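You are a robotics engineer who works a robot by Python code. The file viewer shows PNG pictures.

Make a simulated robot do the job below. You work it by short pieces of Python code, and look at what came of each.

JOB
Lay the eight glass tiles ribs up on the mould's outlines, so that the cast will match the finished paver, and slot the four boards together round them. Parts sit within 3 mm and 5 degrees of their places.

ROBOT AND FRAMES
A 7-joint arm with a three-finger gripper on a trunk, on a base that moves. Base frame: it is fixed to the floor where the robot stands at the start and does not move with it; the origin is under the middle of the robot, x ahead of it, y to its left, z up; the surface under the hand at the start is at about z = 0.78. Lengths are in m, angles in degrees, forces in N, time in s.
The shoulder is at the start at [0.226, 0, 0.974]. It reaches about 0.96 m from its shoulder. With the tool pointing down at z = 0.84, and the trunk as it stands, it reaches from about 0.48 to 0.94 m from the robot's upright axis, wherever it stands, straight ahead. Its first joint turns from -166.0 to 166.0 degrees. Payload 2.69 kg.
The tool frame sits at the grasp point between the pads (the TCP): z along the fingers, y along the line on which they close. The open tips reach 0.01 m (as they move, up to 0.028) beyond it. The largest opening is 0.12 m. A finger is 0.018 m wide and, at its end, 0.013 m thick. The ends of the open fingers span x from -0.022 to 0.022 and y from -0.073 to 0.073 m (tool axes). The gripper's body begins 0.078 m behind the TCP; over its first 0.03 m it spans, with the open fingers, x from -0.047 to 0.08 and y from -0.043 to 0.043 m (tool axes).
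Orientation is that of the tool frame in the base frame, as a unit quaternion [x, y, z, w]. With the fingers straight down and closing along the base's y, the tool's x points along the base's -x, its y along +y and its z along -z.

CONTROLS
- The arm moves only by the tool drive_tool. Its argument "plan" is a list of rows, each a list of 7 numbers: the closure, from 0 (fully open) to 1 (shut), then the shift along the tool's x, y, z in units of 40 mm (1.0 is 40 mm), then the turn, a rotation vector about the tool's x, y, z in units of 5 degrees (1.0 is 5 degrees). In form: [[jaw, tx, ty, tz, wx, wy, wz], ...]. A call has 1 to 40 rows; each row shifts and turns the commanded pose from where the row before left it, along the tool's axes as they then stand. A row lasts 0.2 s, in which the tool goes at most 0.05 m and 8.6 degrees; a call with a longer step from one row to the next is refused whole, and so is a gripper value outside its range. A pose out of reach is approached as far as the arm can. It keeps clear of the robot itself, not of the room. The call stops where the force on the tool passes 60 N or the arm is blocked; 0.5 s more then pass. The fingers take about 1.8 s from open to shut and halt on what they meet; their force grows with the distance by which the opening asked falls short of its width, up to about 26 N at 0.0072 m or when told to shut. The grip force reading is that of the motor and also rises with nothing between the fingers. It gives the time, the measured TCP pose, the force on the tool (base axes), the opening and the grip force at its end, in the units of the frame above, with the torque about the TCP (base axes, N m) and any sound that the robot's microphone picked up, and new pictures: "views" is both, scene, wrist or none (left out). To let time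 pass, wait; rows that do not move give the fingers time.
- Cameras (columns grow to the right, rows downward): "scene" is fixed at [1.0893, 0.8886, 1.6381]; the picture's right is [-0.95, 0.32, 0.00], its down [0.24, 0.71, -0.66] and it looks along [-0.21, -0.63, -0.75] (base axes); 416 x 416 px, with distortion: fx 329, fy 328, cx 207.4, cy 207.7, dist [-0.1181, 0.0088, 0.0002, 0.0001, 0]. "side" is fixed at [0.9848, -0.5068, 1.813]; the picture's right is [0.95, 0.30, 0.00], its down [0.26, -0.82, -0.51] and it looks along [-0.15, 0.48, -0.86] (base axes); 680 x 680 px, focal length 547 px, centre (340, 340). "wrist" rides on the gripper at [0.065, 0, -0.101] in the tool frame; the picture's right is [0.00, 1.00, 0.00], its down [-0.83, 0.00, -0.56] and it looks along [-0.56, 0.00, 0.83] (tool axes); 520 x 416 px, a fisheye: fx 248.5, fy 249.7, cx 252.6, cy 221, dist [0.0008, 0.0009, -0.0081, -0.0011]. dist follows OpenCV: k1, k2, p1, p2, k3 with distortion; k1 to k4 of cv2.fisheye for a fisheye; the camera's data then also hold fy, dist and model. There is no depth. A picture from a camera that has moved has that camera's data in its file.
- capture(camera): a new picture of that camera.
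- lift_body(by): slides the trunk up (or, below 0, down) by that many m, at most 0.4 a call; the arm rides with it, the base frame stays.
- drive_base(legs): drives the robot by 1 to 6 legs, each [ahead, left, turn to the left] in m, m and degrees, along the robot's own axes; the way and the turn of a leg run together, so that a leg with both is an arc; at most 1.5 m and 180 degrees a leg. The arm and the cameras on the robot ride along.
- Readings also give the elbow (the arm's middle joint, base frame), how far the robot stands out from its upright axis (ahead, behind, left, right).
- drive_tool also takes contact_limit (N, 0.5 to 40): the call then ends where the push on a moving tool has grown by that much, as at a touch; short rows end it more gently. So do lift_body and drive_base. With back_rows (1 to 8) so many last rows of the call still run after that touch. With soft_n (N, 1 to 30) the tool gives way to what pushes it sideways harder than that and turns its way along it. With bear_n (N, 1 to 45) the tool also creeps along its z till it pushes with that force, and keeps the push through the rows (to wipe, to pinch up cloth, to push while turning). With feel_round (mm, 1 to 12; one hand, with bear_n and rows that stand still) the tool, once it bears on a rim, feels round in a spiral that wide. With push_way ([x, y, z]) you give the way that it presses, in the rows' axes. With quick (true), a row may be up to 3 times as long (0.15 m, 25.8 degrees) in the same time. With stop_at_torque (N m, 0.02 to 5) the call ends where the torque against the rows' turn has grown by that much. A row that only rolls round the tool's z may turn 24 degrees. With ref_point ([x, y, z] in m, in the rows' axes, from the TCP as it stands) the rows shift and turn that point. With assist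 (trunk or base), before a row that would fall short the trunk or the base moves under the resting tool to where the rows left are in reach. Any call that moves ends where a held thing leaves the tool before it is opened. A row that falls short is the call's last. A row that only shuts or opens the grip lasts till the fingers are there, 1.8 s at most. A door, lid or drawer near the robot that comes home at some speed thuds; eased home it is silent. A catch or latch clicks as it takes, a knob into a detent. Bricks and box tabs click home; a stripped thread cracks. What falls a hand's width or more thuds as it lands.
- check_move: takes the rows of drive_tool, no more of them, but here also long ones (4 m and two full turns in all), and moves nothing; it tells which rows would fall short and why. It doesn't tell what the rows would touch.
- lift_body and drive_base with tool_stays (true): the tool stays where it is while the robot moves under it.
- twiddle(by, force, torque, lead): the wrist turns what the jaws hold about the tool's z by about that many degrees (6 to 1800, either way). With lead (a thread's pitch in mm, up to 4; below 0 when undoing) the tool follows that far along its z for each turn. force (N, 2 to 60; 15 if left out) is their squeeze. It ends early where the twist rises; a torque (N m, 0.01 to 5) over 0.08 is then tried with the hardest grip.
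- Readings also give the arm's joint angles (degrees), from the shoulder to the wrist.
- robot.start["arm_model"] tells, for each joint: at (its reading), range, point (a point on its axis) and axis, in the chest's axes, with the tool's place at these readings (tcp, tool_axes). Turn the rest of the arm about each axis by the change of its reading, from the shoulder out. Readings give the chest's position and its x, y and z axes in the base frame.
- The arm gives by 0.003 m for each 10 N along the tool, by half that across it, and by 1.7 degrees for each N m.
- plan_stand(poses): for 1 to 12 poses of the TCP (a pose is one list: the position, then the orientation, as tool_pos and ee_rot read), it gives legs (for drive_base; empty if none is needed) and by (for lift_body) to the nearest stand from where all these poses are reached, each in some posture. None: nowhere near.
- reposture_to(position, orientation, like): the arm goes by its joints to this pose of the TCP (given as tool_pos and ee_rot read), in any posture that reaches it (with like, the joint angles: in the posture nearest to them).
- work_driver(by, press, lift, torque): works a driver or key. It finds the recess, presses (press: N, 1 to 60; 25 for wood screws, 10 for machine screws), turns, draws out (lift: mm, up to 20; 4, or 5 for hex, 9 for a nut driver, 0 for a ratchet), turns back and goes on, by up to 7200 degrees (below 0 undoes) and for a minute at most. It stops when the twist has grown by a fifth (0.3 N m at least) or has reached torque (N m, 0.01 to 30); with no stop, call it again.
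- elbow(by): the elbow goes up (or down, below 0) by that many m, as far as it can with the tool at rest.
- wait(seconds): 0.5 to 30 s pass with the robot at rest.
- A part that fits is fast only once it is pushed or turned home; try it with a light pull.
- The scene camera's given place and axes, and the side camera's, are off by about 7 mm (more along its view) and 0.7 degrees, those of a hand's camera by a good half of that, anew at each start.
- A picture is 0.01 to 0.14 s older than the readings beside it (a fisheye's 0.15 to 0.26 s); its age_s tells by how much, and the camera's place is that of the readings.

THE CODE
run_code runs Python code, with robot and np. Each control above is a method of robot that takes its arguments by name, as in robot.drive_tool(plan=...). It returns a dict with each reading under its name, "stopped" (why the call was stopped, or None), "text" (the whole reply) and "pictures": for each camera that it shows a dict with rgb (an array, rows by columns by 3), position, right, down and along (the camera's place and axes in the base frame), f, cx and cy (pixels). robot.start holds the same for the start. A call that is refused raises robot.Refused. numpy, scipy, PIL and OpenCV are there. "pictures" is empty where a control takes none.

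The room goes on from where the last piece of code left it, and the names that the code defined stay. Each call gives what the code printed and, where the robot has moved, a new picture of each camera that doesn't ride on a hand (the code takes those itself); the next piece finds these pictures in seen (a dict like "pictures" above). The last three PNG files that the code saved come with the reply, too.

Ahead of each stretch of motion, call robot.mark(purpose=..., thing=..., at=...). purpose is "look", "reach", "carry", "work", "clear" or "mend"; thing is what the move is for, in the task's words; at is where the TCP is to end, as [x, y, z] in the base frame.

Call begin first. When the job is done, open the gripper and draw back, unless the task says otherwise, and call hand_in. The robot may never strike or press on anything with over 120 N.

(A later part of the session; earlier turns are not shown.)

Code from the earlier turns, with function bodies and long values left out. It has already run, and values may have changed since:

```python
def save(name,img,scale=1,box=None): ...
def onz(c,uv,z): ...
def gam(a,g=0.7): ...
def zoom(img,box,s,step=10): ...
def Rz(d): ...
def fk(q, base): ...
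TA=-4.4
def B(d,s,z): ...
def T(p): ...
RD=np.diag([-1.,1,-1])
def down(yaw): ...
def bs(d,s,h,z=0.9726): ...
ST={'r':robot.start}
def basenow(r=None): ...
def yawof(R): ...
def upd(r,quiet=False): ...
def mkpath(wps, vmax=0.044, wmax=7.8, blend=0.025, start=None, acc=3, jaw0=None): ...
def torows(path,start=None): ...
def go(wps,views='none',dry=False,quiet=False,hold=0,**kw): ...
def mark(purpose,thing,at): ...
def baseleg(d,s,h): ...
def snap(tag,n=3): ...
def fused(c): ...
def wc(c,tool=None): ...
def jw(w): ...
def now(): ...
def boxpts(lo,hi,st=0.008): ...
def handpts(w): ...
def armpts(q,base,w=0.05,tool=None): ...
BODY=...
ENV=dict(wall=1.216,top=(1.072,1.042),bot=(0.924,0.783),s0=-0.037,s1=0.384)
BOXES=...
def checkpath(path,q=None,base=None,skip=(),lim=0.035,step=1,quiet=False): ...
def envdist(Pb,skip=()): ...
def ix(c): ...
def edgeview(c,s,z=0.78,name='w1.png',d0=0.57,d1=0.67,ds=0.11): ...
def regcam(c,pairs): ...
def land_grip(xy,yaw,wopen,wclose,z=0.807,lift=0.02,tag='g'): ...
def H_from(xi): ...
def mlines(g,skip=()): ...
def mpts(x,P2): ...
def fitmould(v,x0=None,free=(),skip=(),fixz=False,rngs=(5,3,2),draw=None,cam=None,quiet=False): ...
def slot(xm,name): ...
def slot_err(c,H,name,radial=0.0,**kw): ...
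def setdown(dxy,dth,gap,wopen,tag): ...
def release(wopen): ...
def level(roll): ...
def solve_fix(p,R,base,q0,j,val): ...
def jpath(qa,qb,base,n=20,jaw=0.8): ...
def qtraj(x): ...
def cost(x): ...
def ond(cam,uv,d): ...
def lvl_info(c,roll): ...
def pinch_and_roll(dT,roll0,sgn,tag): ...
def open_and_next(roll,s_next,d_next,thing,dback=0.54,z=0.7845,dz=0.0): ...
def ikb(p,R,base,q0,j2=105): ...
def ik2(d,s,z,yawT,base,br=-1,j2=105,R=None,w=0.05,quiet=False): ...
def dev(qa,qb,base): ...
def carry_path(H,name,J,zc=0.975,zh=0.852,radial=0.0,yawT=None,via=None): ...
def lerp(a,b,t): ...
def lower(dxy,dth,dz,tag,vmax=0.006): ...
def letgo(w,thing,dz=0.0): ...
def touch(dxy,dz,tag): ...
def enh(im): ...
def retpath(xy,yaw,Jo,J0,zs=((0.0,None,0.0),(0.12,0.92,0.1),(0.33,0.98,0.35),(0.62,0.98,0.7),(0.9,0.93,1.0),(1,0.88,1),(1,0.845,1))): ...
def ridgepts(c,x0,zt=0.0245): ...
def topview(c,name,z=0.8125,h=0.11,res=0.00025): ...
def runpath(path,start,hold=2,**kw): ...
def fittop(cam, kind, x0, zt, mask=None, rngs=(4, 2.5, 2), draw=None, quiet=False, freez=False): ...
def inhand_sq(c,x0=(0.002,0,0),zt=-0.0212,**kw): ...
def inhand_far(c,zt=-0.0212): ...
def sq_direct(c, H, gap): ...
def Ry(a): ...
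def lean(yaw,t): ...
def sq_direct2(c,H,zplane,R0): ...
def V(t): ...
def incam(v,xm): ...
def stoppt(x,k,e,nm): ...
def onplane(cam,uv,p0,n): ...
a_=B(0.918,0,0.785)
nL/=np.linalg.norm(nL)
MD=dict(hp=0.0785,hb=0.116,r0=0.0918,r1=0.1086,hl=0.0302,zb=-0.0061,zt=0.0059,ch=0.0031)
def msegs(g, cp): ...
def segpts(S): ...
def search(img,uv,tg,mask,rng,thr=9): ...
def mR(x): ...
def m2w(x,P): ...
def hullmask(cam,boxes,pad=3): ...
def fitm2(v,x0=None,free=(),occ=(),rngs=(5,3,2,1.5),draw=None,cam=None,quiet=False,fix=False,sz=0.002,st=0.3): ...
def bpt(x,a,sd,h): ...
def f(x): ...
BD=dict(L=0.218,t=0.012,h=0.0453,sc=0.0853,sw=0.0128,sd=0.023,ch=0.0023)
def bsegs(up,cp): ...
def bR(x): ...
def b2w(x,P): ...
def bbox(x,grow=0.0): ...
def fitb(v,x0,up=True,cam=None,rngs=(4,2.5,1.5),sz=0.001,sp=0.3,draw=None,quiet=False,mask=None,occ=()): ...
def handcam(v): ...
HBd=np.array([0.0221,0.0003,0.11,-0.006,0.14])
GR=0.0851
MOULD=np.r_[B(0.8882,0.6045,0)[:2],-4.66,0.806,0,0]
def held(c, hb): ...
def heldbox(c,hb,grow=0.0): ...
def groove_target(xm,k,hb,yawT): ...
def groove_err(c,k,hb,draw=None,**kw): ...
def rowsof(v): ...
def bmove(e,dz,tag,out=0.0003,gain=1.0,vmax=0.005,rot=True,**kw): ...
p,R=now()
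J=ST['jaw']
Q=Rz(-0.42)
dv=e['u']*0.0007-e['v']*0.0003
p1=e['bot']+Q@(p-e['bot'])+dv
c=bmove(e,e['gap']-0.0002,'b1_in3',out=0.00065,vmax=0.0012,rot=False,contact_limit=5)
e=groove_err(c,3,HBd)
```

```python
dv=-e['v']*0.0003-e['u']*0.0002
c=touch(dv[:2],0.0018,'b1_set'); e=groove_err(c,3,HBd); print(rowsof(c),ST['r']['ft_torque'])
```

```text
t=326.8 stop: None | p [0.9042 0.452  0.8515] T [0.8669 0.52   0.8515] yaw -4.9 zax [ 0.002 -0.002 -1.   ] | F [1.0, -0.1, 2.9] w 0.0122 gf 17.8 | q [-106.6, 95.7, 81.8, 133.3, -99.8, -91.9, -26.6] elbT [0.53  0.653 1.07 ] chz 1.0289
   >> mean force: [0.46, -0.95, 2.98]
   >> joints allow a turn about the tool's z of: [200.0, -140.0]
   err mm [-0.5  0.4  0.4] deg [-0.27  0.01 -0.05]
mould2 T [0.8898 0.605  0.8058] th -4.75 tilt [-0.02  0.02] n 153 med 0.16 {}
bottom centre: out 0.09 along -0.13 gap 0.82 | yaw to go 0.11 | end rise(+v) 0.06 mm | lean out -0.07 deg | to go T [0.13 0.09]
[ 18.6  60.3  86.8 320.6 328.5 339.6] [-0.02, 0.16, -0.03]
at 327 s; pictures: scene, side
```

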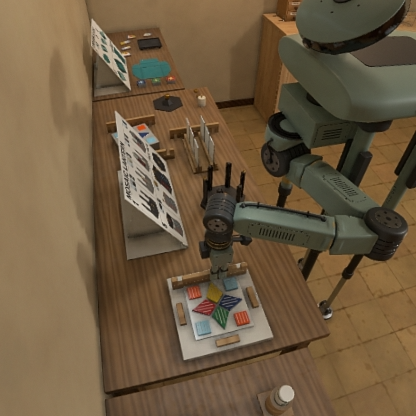

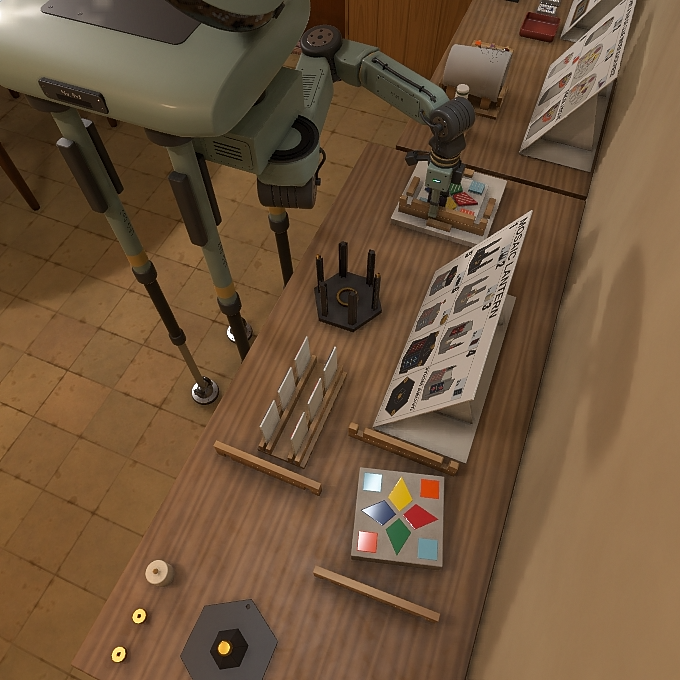

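```python
r=letgo(0.026,'first slots-up board'); print(r['gripper_width'],r.get('mean force'))
c=snap('b1_released',4); hb=fitb(c,HBd,cam=handcam(c),rngs=(2,1.5,1.5),sz=0.0005,sp=0.1); e=groove_err(c,3,hb)
def slotbox(k):
    u=np.array([np.cos(k*np.pi/2),np.sin(k*np.pi/2),0]); return bbox([*(u*GR)[:2],90*k+90,MD['zb']+BD['h'],0],0.001)
PLACED=[slotbox(3)]; BOXES['mould']=([0.77,0.486,0.78],[1.007,0.723,0.815]); BOXES['pb1']=([0.779,0.513,0.8],[0.998,0.526,0.846])
p,R=now(); J0=ST['jaw']
wp=[(p+[0,0,0.05],R,J0),(B(0.90,0.48,0.985),down(TA),J0)]
path=mkpath(wp,vmax=0.04,acc=3,blend=0.008); qs,best=checkpath(path); print([T(x[0]).round(3).tolist() for x in path[:3]])
b0=basenow(); F=bs(0.30,0.12,0,b0[3]); ok=True
for t in np.linspace(0,1,6):
    b=tuple(np.array(b0)*(1-t)+np.array(F)*t); A=armpts(qs[-1],b,0.026); cl=min(min(envdist(X).values()) for X in A.values()); print(T(fk(qs[-1],b)[0]).round(3),round(cl,3)); ok&=cl>0.03
if ok:
    r=go(wp,start=(p,R),vmax=0.04,acc=3,blend=0.008)
    mark('reach','second slots-up board',B(0.93,-0.0625,0.831))
    r=upd(robot.drive_base(legs=[baseleg(0.30,0.12,0)])); print(T([*basenow()[:2],0]),basenow())
    c=snap('b2_far',4); save('w1.png',gam(c['rgb']),2)
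```

```text
0.0255 [-0.15, 0.08, 0.99]
board xy [0.0218 0.0004] T [ 0.0217  0.0021 -0.0049] th 0.12 pitch 0.01 dt 0.02 n 117 cross 25 med 0.26
mould2 T [0.8899 0.6061 0.8061] th -4.65 tilt [0.14 0.07] n 160 med 0.20 {}
bottom centre: out -0.11 along -0.29 gap 1.02 | yaw to go 0.08 | end rise(+v) 0.33 mm | lean out -0.13 deg | to go T [ 0.29 -0.11]
6 rows q [ -97.  107.   66.  124. -118.  -99.  -32.] elb [0.585 0.642 1.147] err 0.0000 margin [ 58.  17.  66.  15.  46.  16. 140.] self 0.086 {'fing-mould': (20, 0), 'fing-pb1': (5, 0)}
[[0.868, 0.521, 0.863], [0.868, 0.521, 0.888], [0.875, 0.511, 0.922]]
[0.9   0.48  0.985] 0.095
[0.886 0.443 0.985] 0.091
[0.872 0.407 0.985] 0.098
[0.858 0.37  0.985] 0.085
[0.844 0.334 0.985] 0.058
[0.83  0.297 0.985] 0.048
t=329.5 stop: None | p [0.9349 0.4105 0.9835] T [0.9007 0.481  0.9835] yaw -4.8 zax [ 0.002 -0.    -1.   ] | F [-0.4, 0.1, 0.0] w 0.0255 gf 0.1 | q [-97.5, 106.2, 65.9, 124.5, -117.2, -99.4, -32.0] elbT [0.586 0.643 1.145] chz 1.0303
   >> joints allow a turn about the tool's z of: [210.0, -20.0]
   err mm [ 0.7  1.  -1.5] deg [-0.   -0.11 -0.41]
t=331.8 stop: None | p [0.849  0.2323 0.9844] T [0.8287 0.2967 0.9844] yaw -5.5 zax [ 0.004 -0.    -1.   ] | F [0.2, -0.2, 0.2] w 0.0255 gf 0.1 | q [-97.5, 106.2, 65.9, 124.6, -117.2, -99.4, -32.1] elbT [0.517 0.466 1.142] chz 1.0302
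[0.2986 0.1212 0.    ] (0.307, 0.0979, -4.7, 1.0302)
at 332 s; pictures: scene, side, w1.png
```

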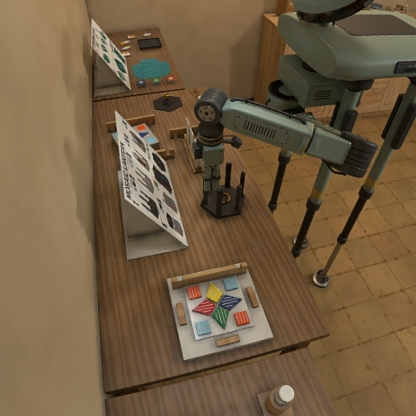

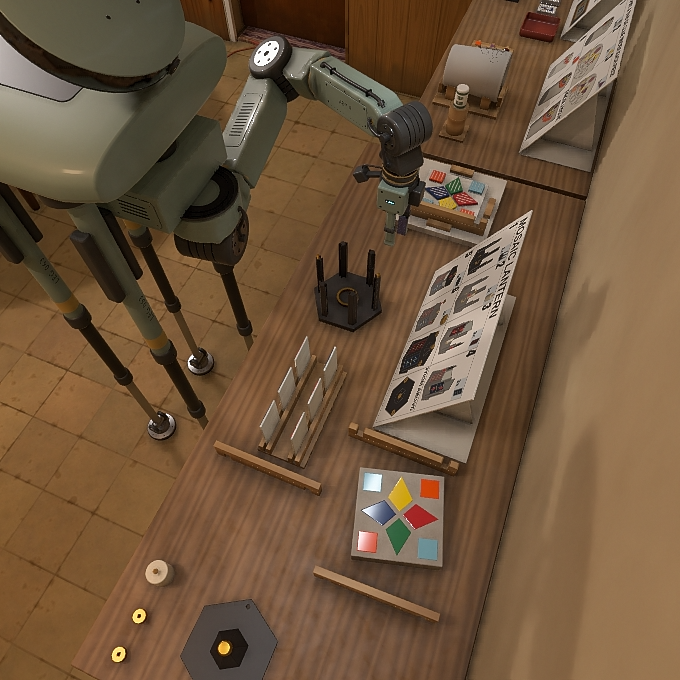

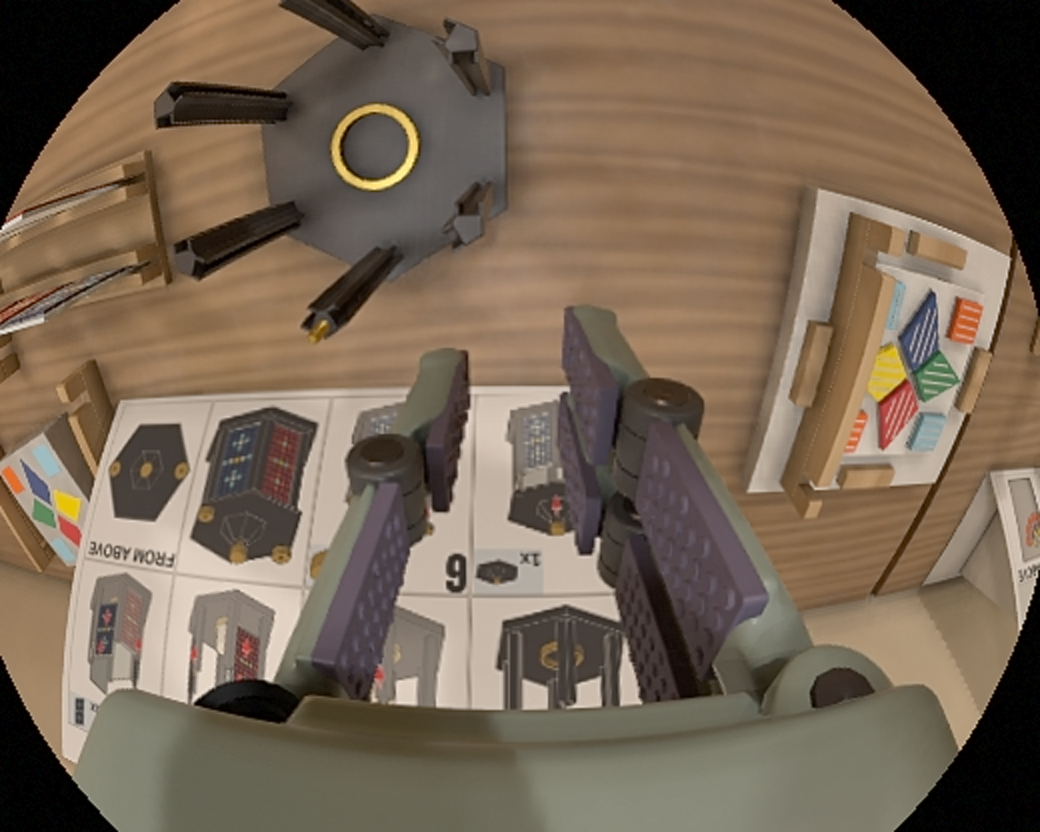

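```python
Jb=jw(0.028)
wp=[(B(0.87,0.12,0.975),down(TA),Jb),(B(0.90,-0.05,0.925),down(TA),Jb),(B(0.91,-0.066,0.875),down(TA),Jb)]
path=mkpath(wp,vmax=0.044,acc=3,blend=0.015); qs,best=checkpath(path); print(robot.check_move(plan=torows(path))['text'])
if min([v[0] for k,v in best.items() if k not in (('fing','b2'),)]+[1])>0.02:
    r=go(wp,start=now(),vmax=0.044,acc=3,blend=0.015,hold=2)
    c=snap('b2_hover',6); save('w1.png',zoom(gam(c['rgb']),(0,0,520,416),2.4,20))
    xb2=fitb(c,[*B(0.989,-0.0625,0)[:2],TA,0.826,0],rngs=(6,3,2,1.5),draw='w2.png')
```

```text
12 rows q [ -35.  118.   94.  117. -114.  -74.  -79.] elb [0.809 0.271 1.196] err 0.0000 margin [68.  3. 53. 20. 42. 16. 93.] self 0.086 {'fing-stand': (17, 11), 'fing-b2': (21, 11)}
every row is in reach
at 332 s; pictures: scene, side
```

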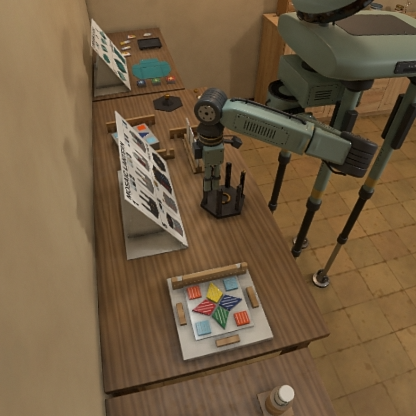

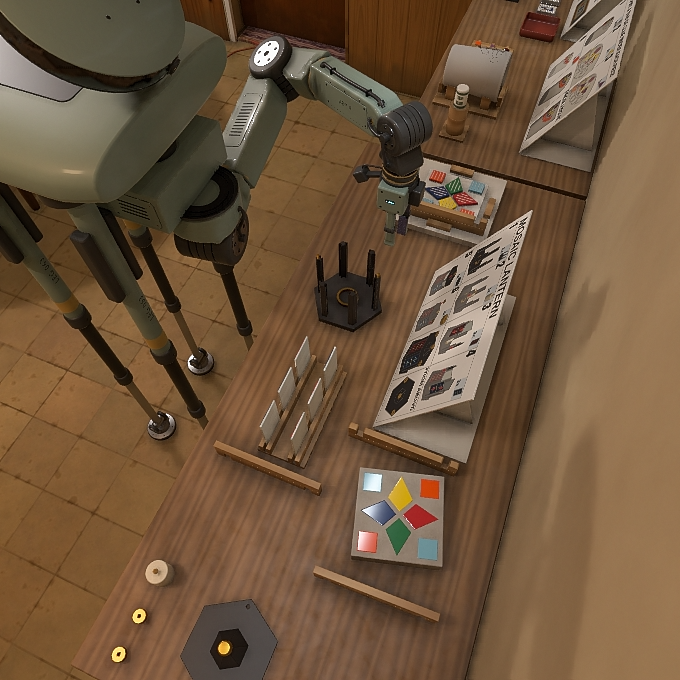

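```python
wp[-1]=(B(0.906,-0.066,0.877),down(TA),Jb)
r=go(wp,start=now(),vmax=0.044,acc=4,blend=0.015,hold=2)
c=snap('b2_hover',6); save('w1.png',zoom(gam(c['rgb']),(0,0,520,416),2.4,20))
xb2=fitb(c,[*B(0.989,-0.0625,0)[:2],TA,0.826,0],rngs=(6,3,2,1.5),draw='w2.png')
```

```text
t=334.8 stop: None | p [ 0.8967 -0.1354  0.8745] T [ 0.9044 -0.0662  0.8745] yaw -4.4 zax [ 0.004 -0.    -1.   ] | F [-0.3, -0.1, -0.6] w 0.0274 gf 0.0 | q [-34.7, 104.1, 85.3, 118.3, -104.4, -87.3, -84.3] elbT [0.832 0.29  1.121] chz 1.0272
   >> mean force: [0.36, -0.24, -0.1]
   >> joints allow a turn about the tool's z of: [250.0, -90.0]
   err mm [-1.6 -0.1 -2.5] deg [-0.01 -0.23  0.04]
board xy [ 0.9803 -0.1394] T [ 0.9881 -0.0638  0.8256] th -4.58 pitch 0.31 dt -0.06 n 122 cross 30 med 0.16
at 335 s; pictures: scene, side, w1.png, w2.png
```

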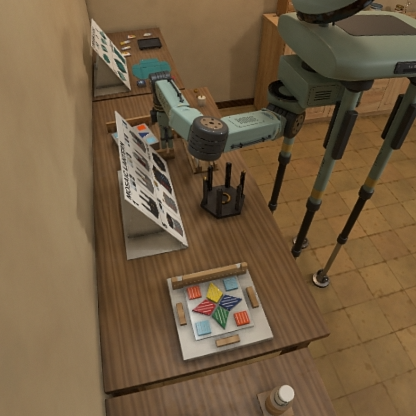

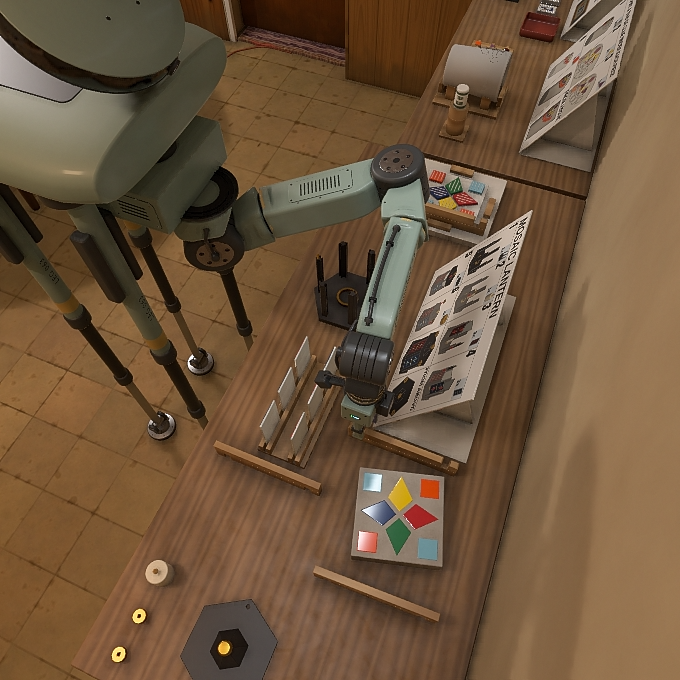

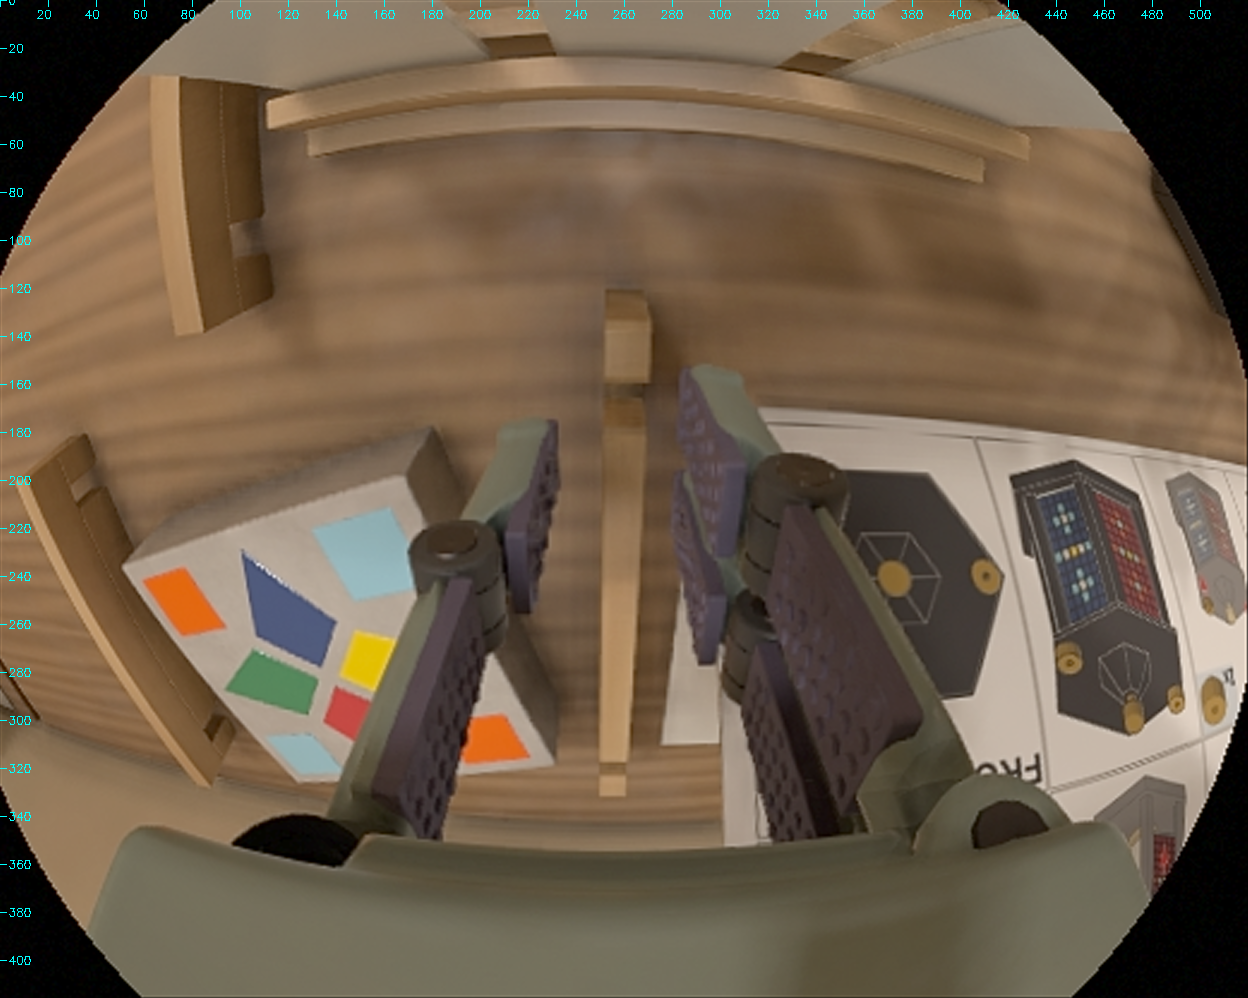

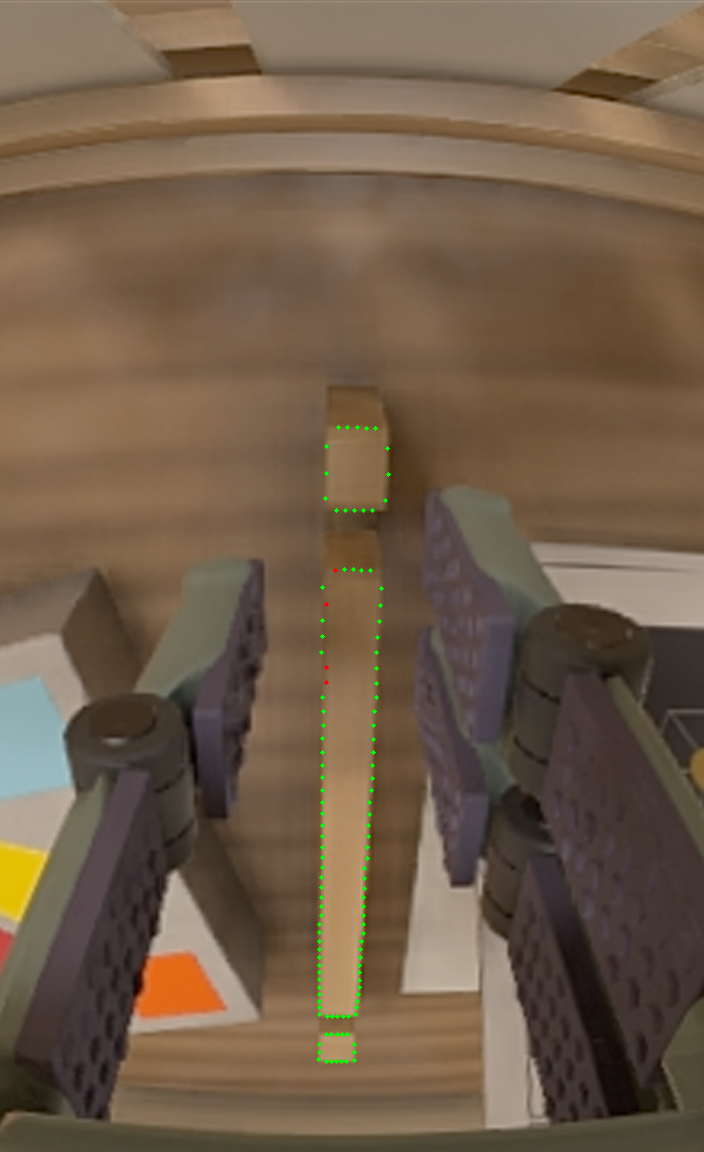

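```python
cam=wc(c)
print(np.array([T(x) for x in onplane(cam,[(301.3,312),(301.7,350)],a_,nL)]))
print([T(x).round(4) for x in onz(cam,np.array([(275.5,310),(281.5,250),(320,169.7),(400,174),(480,187)]),0.783)])
BOXES['b2']=([0.879,-0.070,0.78],[1.097,-0.058,0.826])
def st_only(P): return envdist(P)['stand']
for tl in (0,10,20):
  for d in (0.925,0.935,0.945,0.96,0.975,0.988):
    R=lean(xb2[2],tl); p=B(d,-0.0636,0.832+(0.002 if tl else 0)); 
    print(tl,d,[ (w,round(float(st_only(p+handpts(w)@R.T))*1e3,1)) for w in (0.020,0.012)],'body',round(float(st_only(p+BODY@R.T))*1e3,1),'panes',round(float(envdist(p+BODY@R.T)['panes'])*1e3,1))
```

```text
[[ 0.9738 -0.0364  0.8831]
 [ 0.986  -0.0368  0.9046]]
[array([ 1.1097, -0.0369,  0.783 ]), array([ 1.0062, -0.0383,  0.783 ]), array([ 0.9182, -0.0114,  0.783 ]), array([0.9166, 0.0696, 0.783 ]), array([0.9193, 0.2015, 0.783 ])]
0 0.925 [(0.02, 0.7), (0.012, 0.8)] body 16.7 panes 34.9
0 0.935 [(0.02, -1.7), (0.012, -1.7)] body 8.4 panes 43.8
0 0.945 [(0.02, -0.9), (0.012, -0.9)] body 3.7 panes 53.1
0 0.96 [(0.02, -1.9), (0.012, -1.9)] body 3.7 panes 67.4
0 0.975 [(0.02, -1.8), (0.012, -1.8)] body -1.6 panes 82.0
0 0.988 [(0.02, -1.6), (0.012, -1.6)] body -1.9 panes 94.7
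10 0.925 [(0.02, 2.6), (0.012, 6.4)] body 34.3 panes 16.5
10 0.935 [(0.02, -1.7), (0.012, -1.7)] body 25.7 panes 26.3
10 0.945 [(0.02, -1.5), (0.012, -1.5)] body 17.1 panes 36.2
10 0.96 [(0.02, -1.9), (0.012, -2.0)] body 5.2 panes 51.0
10 0.975 [(0.02, -1.7), (0.012, -1.7)] body 3.7 panes 65.7
10 0.988 [(0.02, -1.8), (0.012, -1.8)] body -1.2 panes 78.5
20 0.925 [(0.02, 2.6), (0.012, 6.6)] body 50.5 panes 0.2
20 0.935 [(0.02, 2.6), (0.012, 2.6)] body 41.9 panes 9.8
20 0.945 [(0.02, -1.5), (0.012, -1.5)] body 33.2 panes 18.7
20 0.96 [(0.02, -0.6), (0.012, -0.6)] body 20.3 panes 32.9
20 0.975 [(0.02, -1.7), (0.012, -1.7)] body 7.8 panes 46.9
20 0.988 [(0.02, -1.8), (0.012, -1.8)] body 3.7 panes 59.1
at 335 s; pictures: none, as the robot has not moved
```

```python
def fingers2(w):
    P=[]
    for z,th in ((0.028,0.013),(0.02,0.0135),(0.012,0.015),(0.004,0.017),(-0.004,0.019),(-0.012,0.021),(-0.018,0.0225),(-0.024,0.023),(-0.031,0.0225),(-0.045,0.024),(-0.06,0.028),(-0.078,0.033)):
        for y in np.linspace(w/2,min(w/2+th,0.045),8):
            for x in np.linspace(-0.0235,0.0235,7): P.append((x,y,z))
    return np.array(P)
ENV['s0']=-0.0372
for tl in (0,5):
  for z in (0.832,0.837):
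    for d in (0.915,0.92,0.925):
      R=lean(xb2[2],tl); p=B(d,-0.0646,z)
      print(tl,z,d,[ (w,round(float(st_only(p+fingers2(w)@R.T))*1e3,1)) for w in (0.020,0.014)],'body',round(float(st_only(p+BODY@R.T))*1e3,1),'panes',round(float(envdist(p+BODY@R.T)['panes'])*1e3,1))
```

```text
0 0.832 0.915 [(0.02, 1.4), (0.014, 3.7)] body 25.6 panes 26.9
0 0.832 0.92 [(0.02, 0.5), (0.014, 1.8)] body 21.3 panes 30.8
0 0.832 0.925 [(0.02, -0.6), (0.014, 0.6)] body 17.2 panes 34.9
0 0.837 0.915 [(0.02, 2.5), (0.014, 5.2)] body 28.0 panes 30.4
0 0.837 0.92 [(0.02, 0.5), (0.014, 3.5)] body 23.7 panes 33.9
0 0.837 0.925 [(0.02, -0.9), (0.014, 1.5)] body 19.5 panes 37.8
5 0.832 0.915 [(0.02, 2.2), (0.014, 4.1)] body 33.9 panes 16.4
5 0.832 0.92 [(0.02, 0.5), (0.014, 2.8)] body 29.6 panes 20.5
5 0.832 0.925 [(0.02, -1.5), (0.014, 1.5)] body 25.3 panes 24.9
5 0.837 0.915 [(0.02, 2.5), (0.014, 5.5)] body 36.3 panes 19.9
5 0.837 0.92 [(0.02, 0.6), (0.014, 3.5)] body 32.0 panes 23.4
5 0.837 0.925 [(0.02, 0.5), (0.014, 1.6)] body 27.7 panes 27.4
at 335 s; pictures: none, as the robot has not moved
```

```python
yaw=xb2[2]; fw=Rz(yaw)@np.array([1,0,0.]); lf=Rz(yaw)@np.array([0,1,0.]); cen=np.r_[xb2[:2],xb2[3]]
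pg=cen-fw*0.081+[0,0,0.0105]; print(T(pg)); Jb=jw(0.022)
r=go([(pg+[0,0,0.025],down(yaw),Jb),(pg,down(yaw),Jb)],start=now(),vmax=0.012,blend=0.003,hold=2)
c=snap('b2_down',4); save('w1.png',zoom(gam(c['rgb']),(150,60,400,360),3.6,20))
hb=fitb(c,[0.081,0,0,-0.0105,0],cam=handcam(c),draw='w2.png')
print(np.array([Rz(-yawof(fused(c)[1]))@(x-fused(c)[0]) for x in onplane(wc(c),[(320,345)],a_,nL)]))
```

```text
[ 0.9071 -0.0635  0.8361]
t=336.5 stop: None | p [ 0.9004 -0.1312  0.8369] T [ 0.9078 -0.0617  0.8369] yaw -4.2 zax [ 0.002 -0.    -1.   ] | F [-0.1, -0.4, 0.1] w 0.0219 gf 0.1 | q [-34.7, 100.8, 89.6, 119.1, -99.7, -85.1, -84.5] elbT [0.837 0.291 1.097] chz 1.0272
   >> mean force: [0.08, -0.09, 0.12]
   >> joints allow a turn about the tool's z of: [250.0, -90.0]
   err mm [0.9 1.7 0.8] deg [-0.   -0.11  0.34]
board xy [ 0.0802 -0.001 ] T [ 0.08    0.0051 -0.0104] th -0.29 pitch -0.04 dt -0.02 n 92 cross 14 med 0.19
[[0.0611 0.0357 0.0368]]
at 337 s; pictures: scene, side, w1.png, w2.png
```

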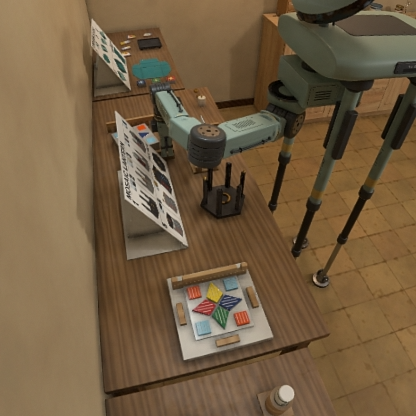

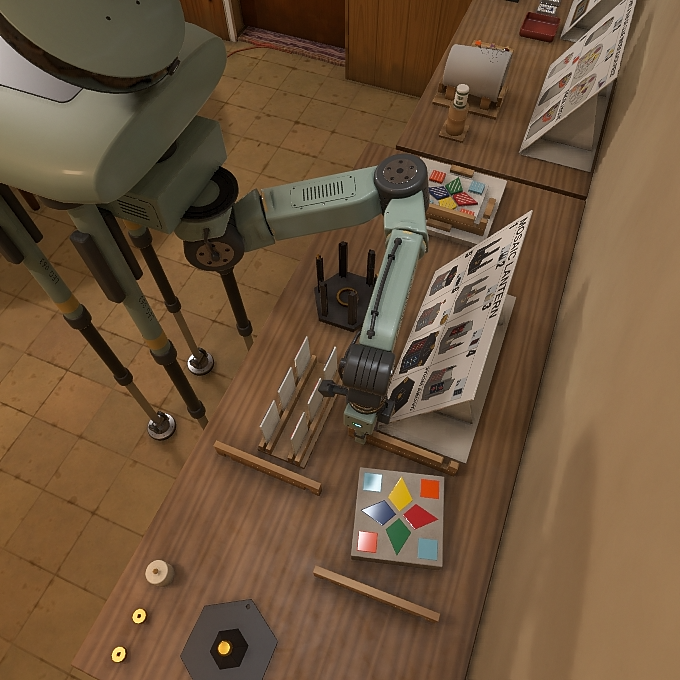

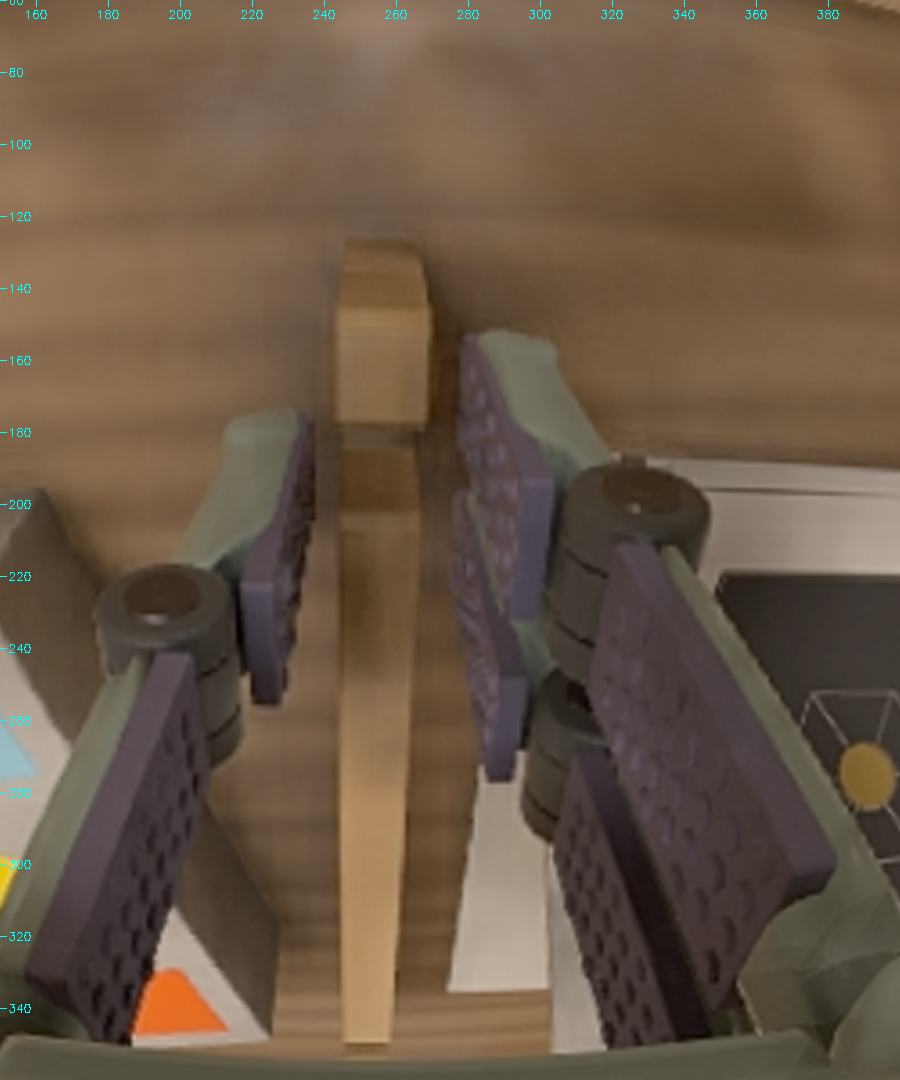

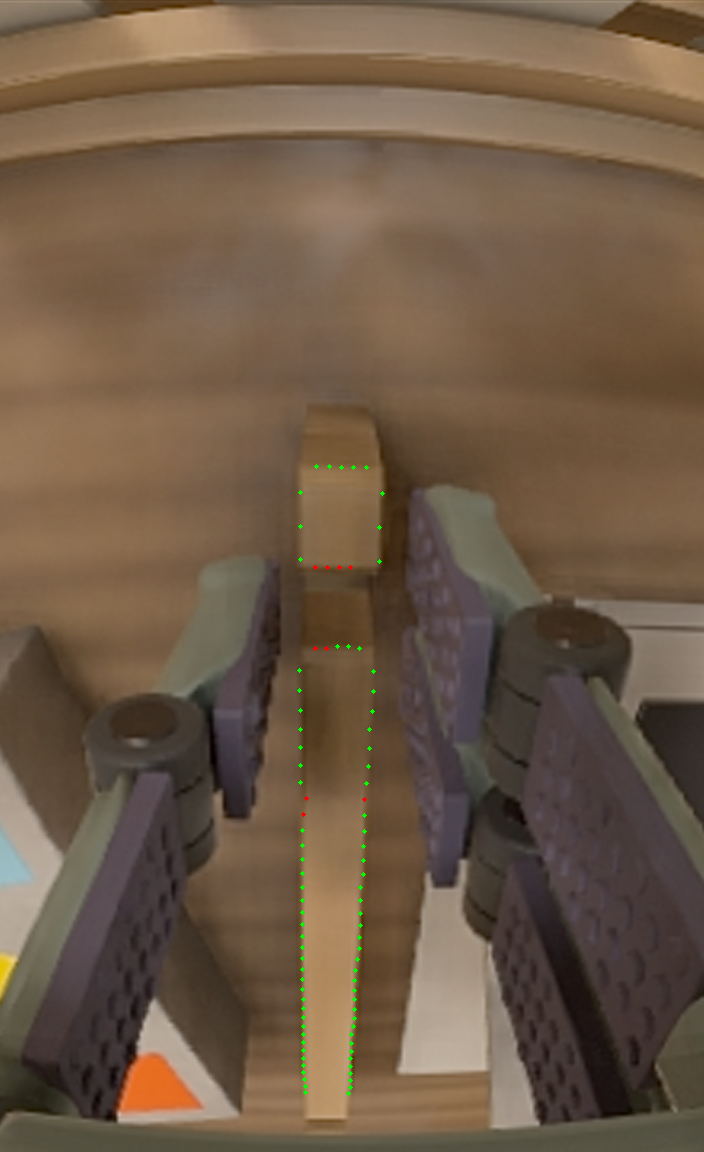

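```python
p,R=now(); y=yawof(R); fw=Rz(y)@np.array([1,0,0.]); lf=Rz(y)@np.array([0,1,0.]); Jb=jw(0.018); R1=Rz(-0.3)@R
r=go([(p+fw*0.003-lf*0.0012,R1,Jb),(p+fw*0.0112-lf*0.0013,R1,Jb)],start=(p,R),vmax=0.003,acc=1,blend=0,quiet=True)
Jg=jw(0.0); ST['jaw']=Jg
r=upd(robot.drive_tool(plan=[[Jg,0,0,0,0,0,0]]*2))
c=snap('b2_closed',4); hb2=fitb(c,[0.069,0.0003,0.1,-0.0104,0],cam=handcam(c),draw='w1.png',sp=0.1,sz=0.0005)
if 0.009<r['gripper_width']<0.0135 and np.linalg.norm(r['mean force'])<6:
    p,R=now(); mark('carry','second slots-up board',B(0.819,0.69,0.856))
    r=go([(p+[0,0,0.008],R,Jg),(p+B(-0.004,-0.001,0.025),R,Jg)],start=(p,R),vmax=0.008,acc=3,blend=0.003,hold=2)
    c=snap('b2_lift',4); hb=fitb(c,hb2,cam=handcam(c),draw='w2.png',sp=1.0)
    save('w3.png',np.hstack([zoom(gam(V(t)['rgb']),(230,100,285,360),4,10) for t in ('b2_closed','b2_lift')]))
```

```text
t=338.6 stop: None | p [ 0.9125 -0.1343  0.8368] T [ 0.9201 -0.0639  0.8368] yaw -4.9 zax [-0.002  0.    -1.   ] | F [-0.3, 0.3, -0.4] w 0.012 gf 25.8 | q [-34.1, 101.1, 90.1, 116.8, -100.0, -85.0, -82.3] elbT [0.838 0.285 1.102] chz 1.027
   >> mean force: [0.12, 0.07, -0.13]
   >> joints allow a turn about the tool's z of: [250.0, -90.0]
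board xy [0.069  0.0008] T [ 0.0687  0.006  -0.0101] th 0.16 pitch 0.01 dt 0.01 n 63 cross 9 med 0.19
t=340.3 stop: None | p [ 0.9077 -0.1348  0.8614] T [ 0.9154 -0.0648  0.8614] yaw -4.9 zax [-0.002  0.    -1.   ] | F [-0.3, 0.2, -0.9] w 0.012 gf 26.2 | q [-34.2, 102.5, 87.1, 116.6, -102.6, -87.1, -82.4] elbT [0.836 0.285 1.109] chz 1.027
   >> mean force: [-0.28, -0.05, -1.04]
   >> joints allow a turn about the tool's z of: [250.0, -90.0]
   err mm [-0.4  0.8 -0.4] deg [-0.03  0.01  0.01]
board xy [0.0686 0.0007] T [ 0.0684  0.006  -0.0087] th 0.09 pitch 0.15 dt -0.19 n 62 cross 9 med 0.15
at 340 s; pictures: scene, side, w1.png, w2.png, w3.png
```

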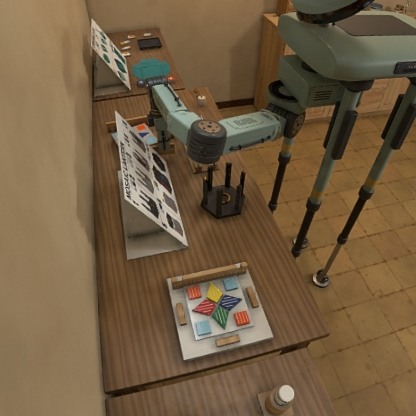

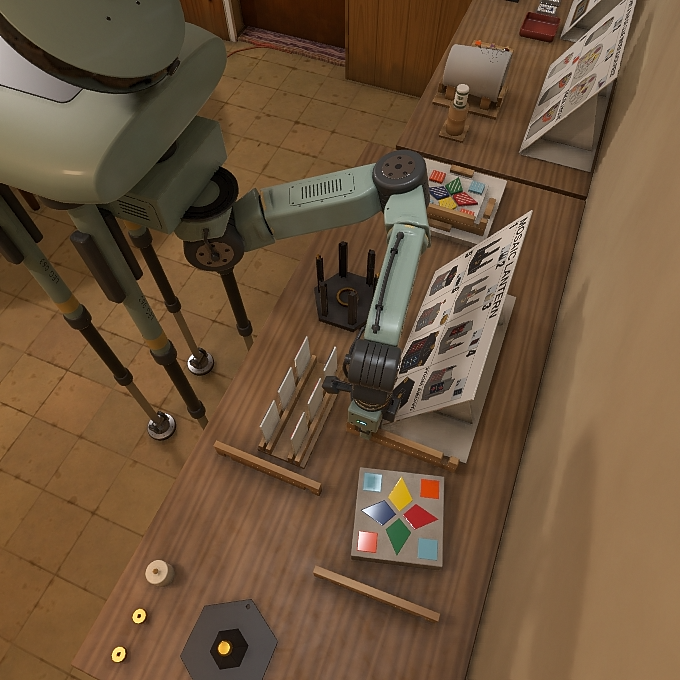

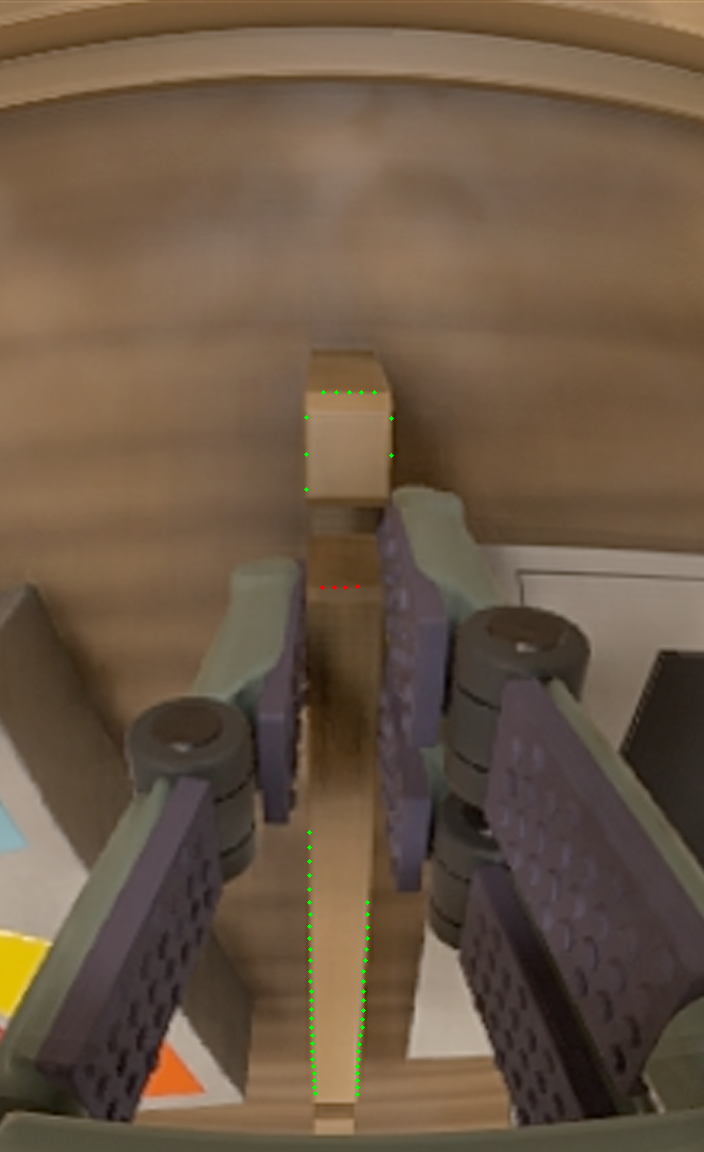

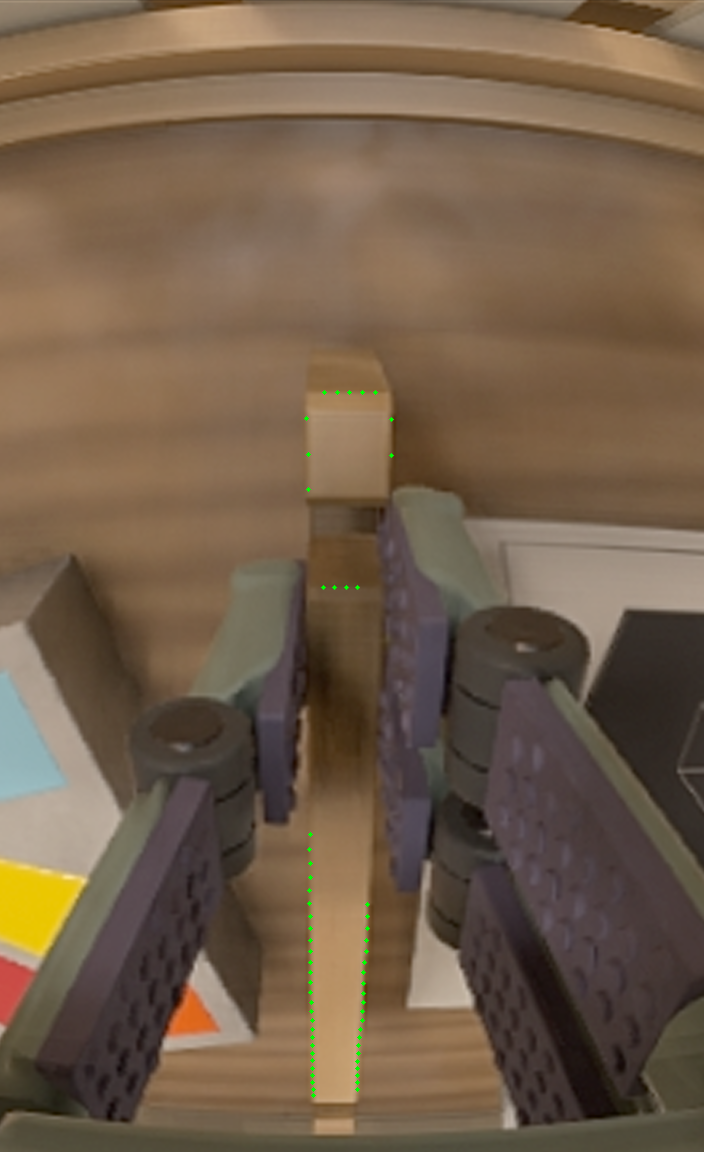

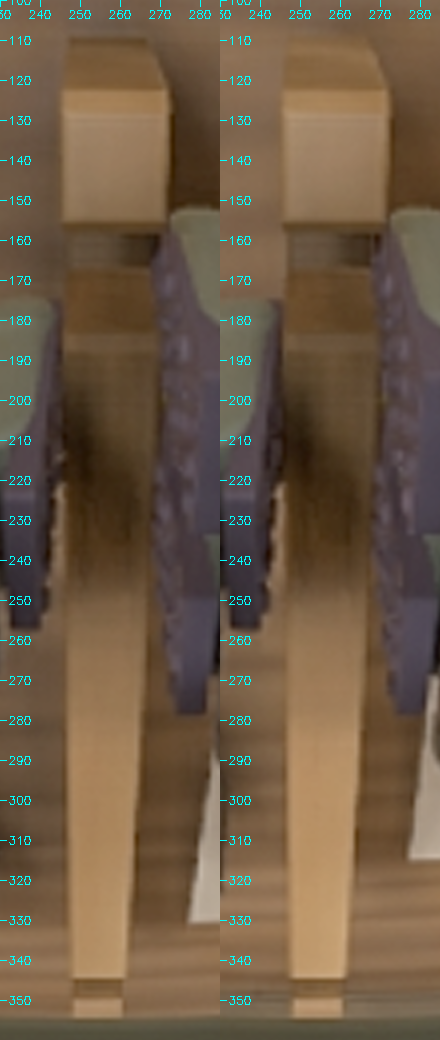

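```python
HB2=np.array([0.069,0.0007,0.12,-0.0102,0.0]); BOXES.pop('b2',None)
def boardcheck(path,hb,lim=0.04,skip=()):
    Pb=b2w(hb,boxpts([-BD['L']/2,-0.006,-BD['h']],[BD['L']/2,0.006,0])); best={}
    for i,(p,R,_) in enumerate(path):
        for k,v in envdist(p+Pb@(R@RD).T).items():
            if v<lim and k not in skip and v<best.get(k,(9,))[0]: best[k]=(v,i)
    print('board clearance',{k:(round(float(v[0])*1000),v[1]) for k,v in best.items()}); return best
pt,yaw=groove_target(MOULD,1,HB2,0); print(T(pt),yaw); p,R=now(); J=ST['jaw']; y0=yawof(R)
wp=[(B(0.908,-0.068,0.93),down(y0),J),(B(0.885,-0.072,0.995),down(y0),J),(B(0.795,-0.072,1.005),down(y0),J),(B(0.79,0.05,1.005),down(y0+3),J),(B(0.795,0.33,1.003),down(y0+3),J),(B(0.81,0.52,0.955),down(yaw),J),(pt+[0,0,0.065],down(yaw),J),(pt+[0,0,0.028],down(yaw),J)]
path=mkpath(wp,vmax=0.036,acc=4,blend=0.015); qs,best=checkpath(path); bb=boardcheck(path,HB2); print(np.array(qs)[::3].round(0)); print(robot.check_move(plan=torows(path)[:40])['text'])
```

```text
[0.8196 0.6894 0.8554] -4.78
32 rows q [ -94.   89.   74.   64.  -82. -104.   31.] elb [0.536 0.481 1.034] err 0.0000 margin [61. 10. 61. 12. 38.  0. 78.] self 0.126 {'fing-stand': (18, 0)}
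board clearance {'stand': (21, 20), 'table': (34, 0), 'paver': (17, 0), 'gusset': (33, 17), 'post4': (39, 14), 'post5': (35, 14), 'post0': (34, 15), 'post1': (34, 17), 'post2': (39, 17), 'mould': (13, 31)}
[[ -35.  103.   86.  116. -104.  -88.  -82.]
 [ -35.  109.   77.  114. -112.  -94.  -82.]
 [ -37.  114.   67.  121. -122.  -96.  -91.]
 [ -50.  110.   58.  131. -126.  -99.  -91.]
 [ -68.  100.   52.  135. -125. -108.  -79.]
 [ -83.   94.   51.  132. -121. -115.  -60.]
 [ -97.   95.   56.  124. -114. -114.  -36.]
 [-102.   92.   62.  113. -104. -115.  -16.]
 [-102.   90.   66.   97.  -94. -113.    4.]
 [ -97.   91.   70.   76.  -86. -110.   22.]
 [ -94.   90.   73.   63.  -82. -105.   31.]]
every row is in reach
at 340 s; pictures: scene, side
```

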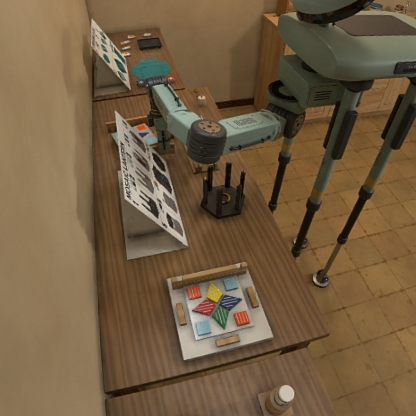

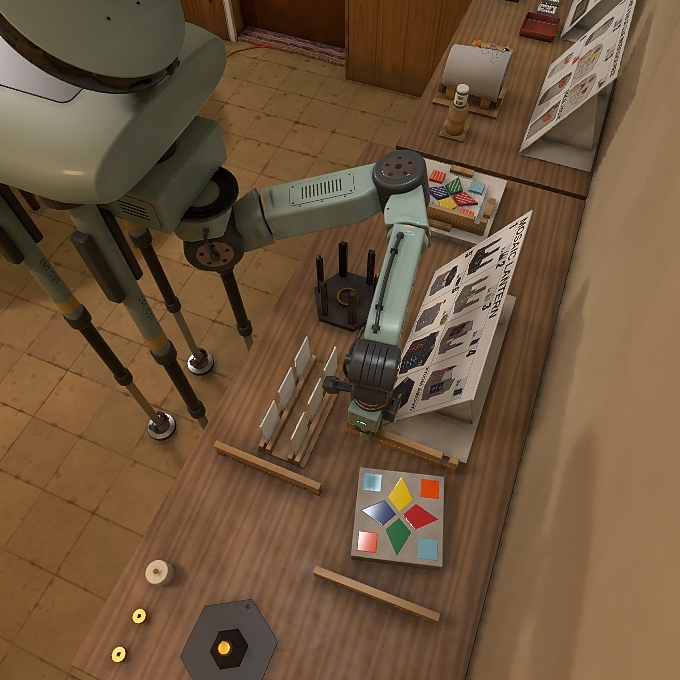

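```python
wp=[(B(0.908,-0.069,0.93),down(y0),J),(B(0.885,-0.074,0.995),down(y0-1),J),(B(0.785,-0.076,1.005),down(y0-1),J),(B(0.783,0.05,1.005),down(y0+8),J),(B(0.79,0.36,1.002),down(y0+8),J),(B(0.805,0.54,0.955),down(yaw+2),J),(pt+[0,0,0.065],down(yaw),J),(pt+[0,0,0.029],down(yaw),J)]
path=mkpath(wp,vmax=0.034,acc=4,blend=0.015); qs,best=checkpath(path); bb=boardcheck(path,HB2); rc=robot.check_move(plan=torows(path)[:40]); print(rc['text'])
if bb.get('stand',(1,))[0]>0.02 and 'every row' in rc['text']:
    r=go(wp,start=(p,R),vmax=0.034,acc=4,blend=0.015,hold=2)
    c=snap('b2_mhover',4); hb=fitb(c,HB2,cam=handcam(c),rngs=(2,1.5,1.5)); e=groove_err(c,1,HB2,draw='w1.png')
    save('w2.png',np.hstack([zoom(gam(V(t)['rgb']),(230,100,285,360),4,10) for t in ('b2_lift','b2_mhover')]))
```

```text
34 rows q [ -94.   90.   74.   64.  -82. -105.   31.] elb [0.536 0.481 1.034] err 0.0000 margin [61. 10. 61. 11. 37.  0. 77.] self 0.123 {'fing-stand': (18, 0)}
board clearance {'stand': (22, 0), 'table': (34, 0), 'paver': (17, 0), 'post4': (36, 15), 'post5': (34, 15), 'post0': (34, 16), 'post1': (33, 18), 'gusset': (39, 18), 'post2': (36, 18), 'mould': (14, 33)}
every row is in reach
t=347.6 stop: None | p [0.8692 0.6235 0.8839] T [0.8188 0.6883 0.8839] yaw -4.5 zax [-0.002 -0.002 -1.   ] | F [-1.4, -0.3, -1.3] w 0.012 gf 25.7 | q [-95.9, 97.3, 86.8, 65.0, -95.3, -96.1, 30.1] elbT [0.527 0.479 1.082] chz 1.0311
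   >> mean force: [-0.2, 0.36, -1.09]
   >> joints allow a turn about the tool's z of: [140.0, -200.0]
   err mm [-0.9 -0.9 -0.5] deg [-0.11  0.12  0.31]
board xy [0.0693 0.0006] T [ 0.069   0.0059 -0.0101] th 0.03 pitch 0.03 dt -0.01 n 67 cross 13 med 0.13
mould2 T [0.8897 0.6048 0.8057] th -4.61 tilt [0.02 0.02] n 85 med 0.34 {}
bottom centre: out -0.30 along 1.91 gap 28.92 | yaw to go -0.24 | end rise(+v) 0.21 mm | lean out 0.07 deg | to go T [1.91 0.29]
at 348 s; pictures: scene, side, w1.png, w2.png
```

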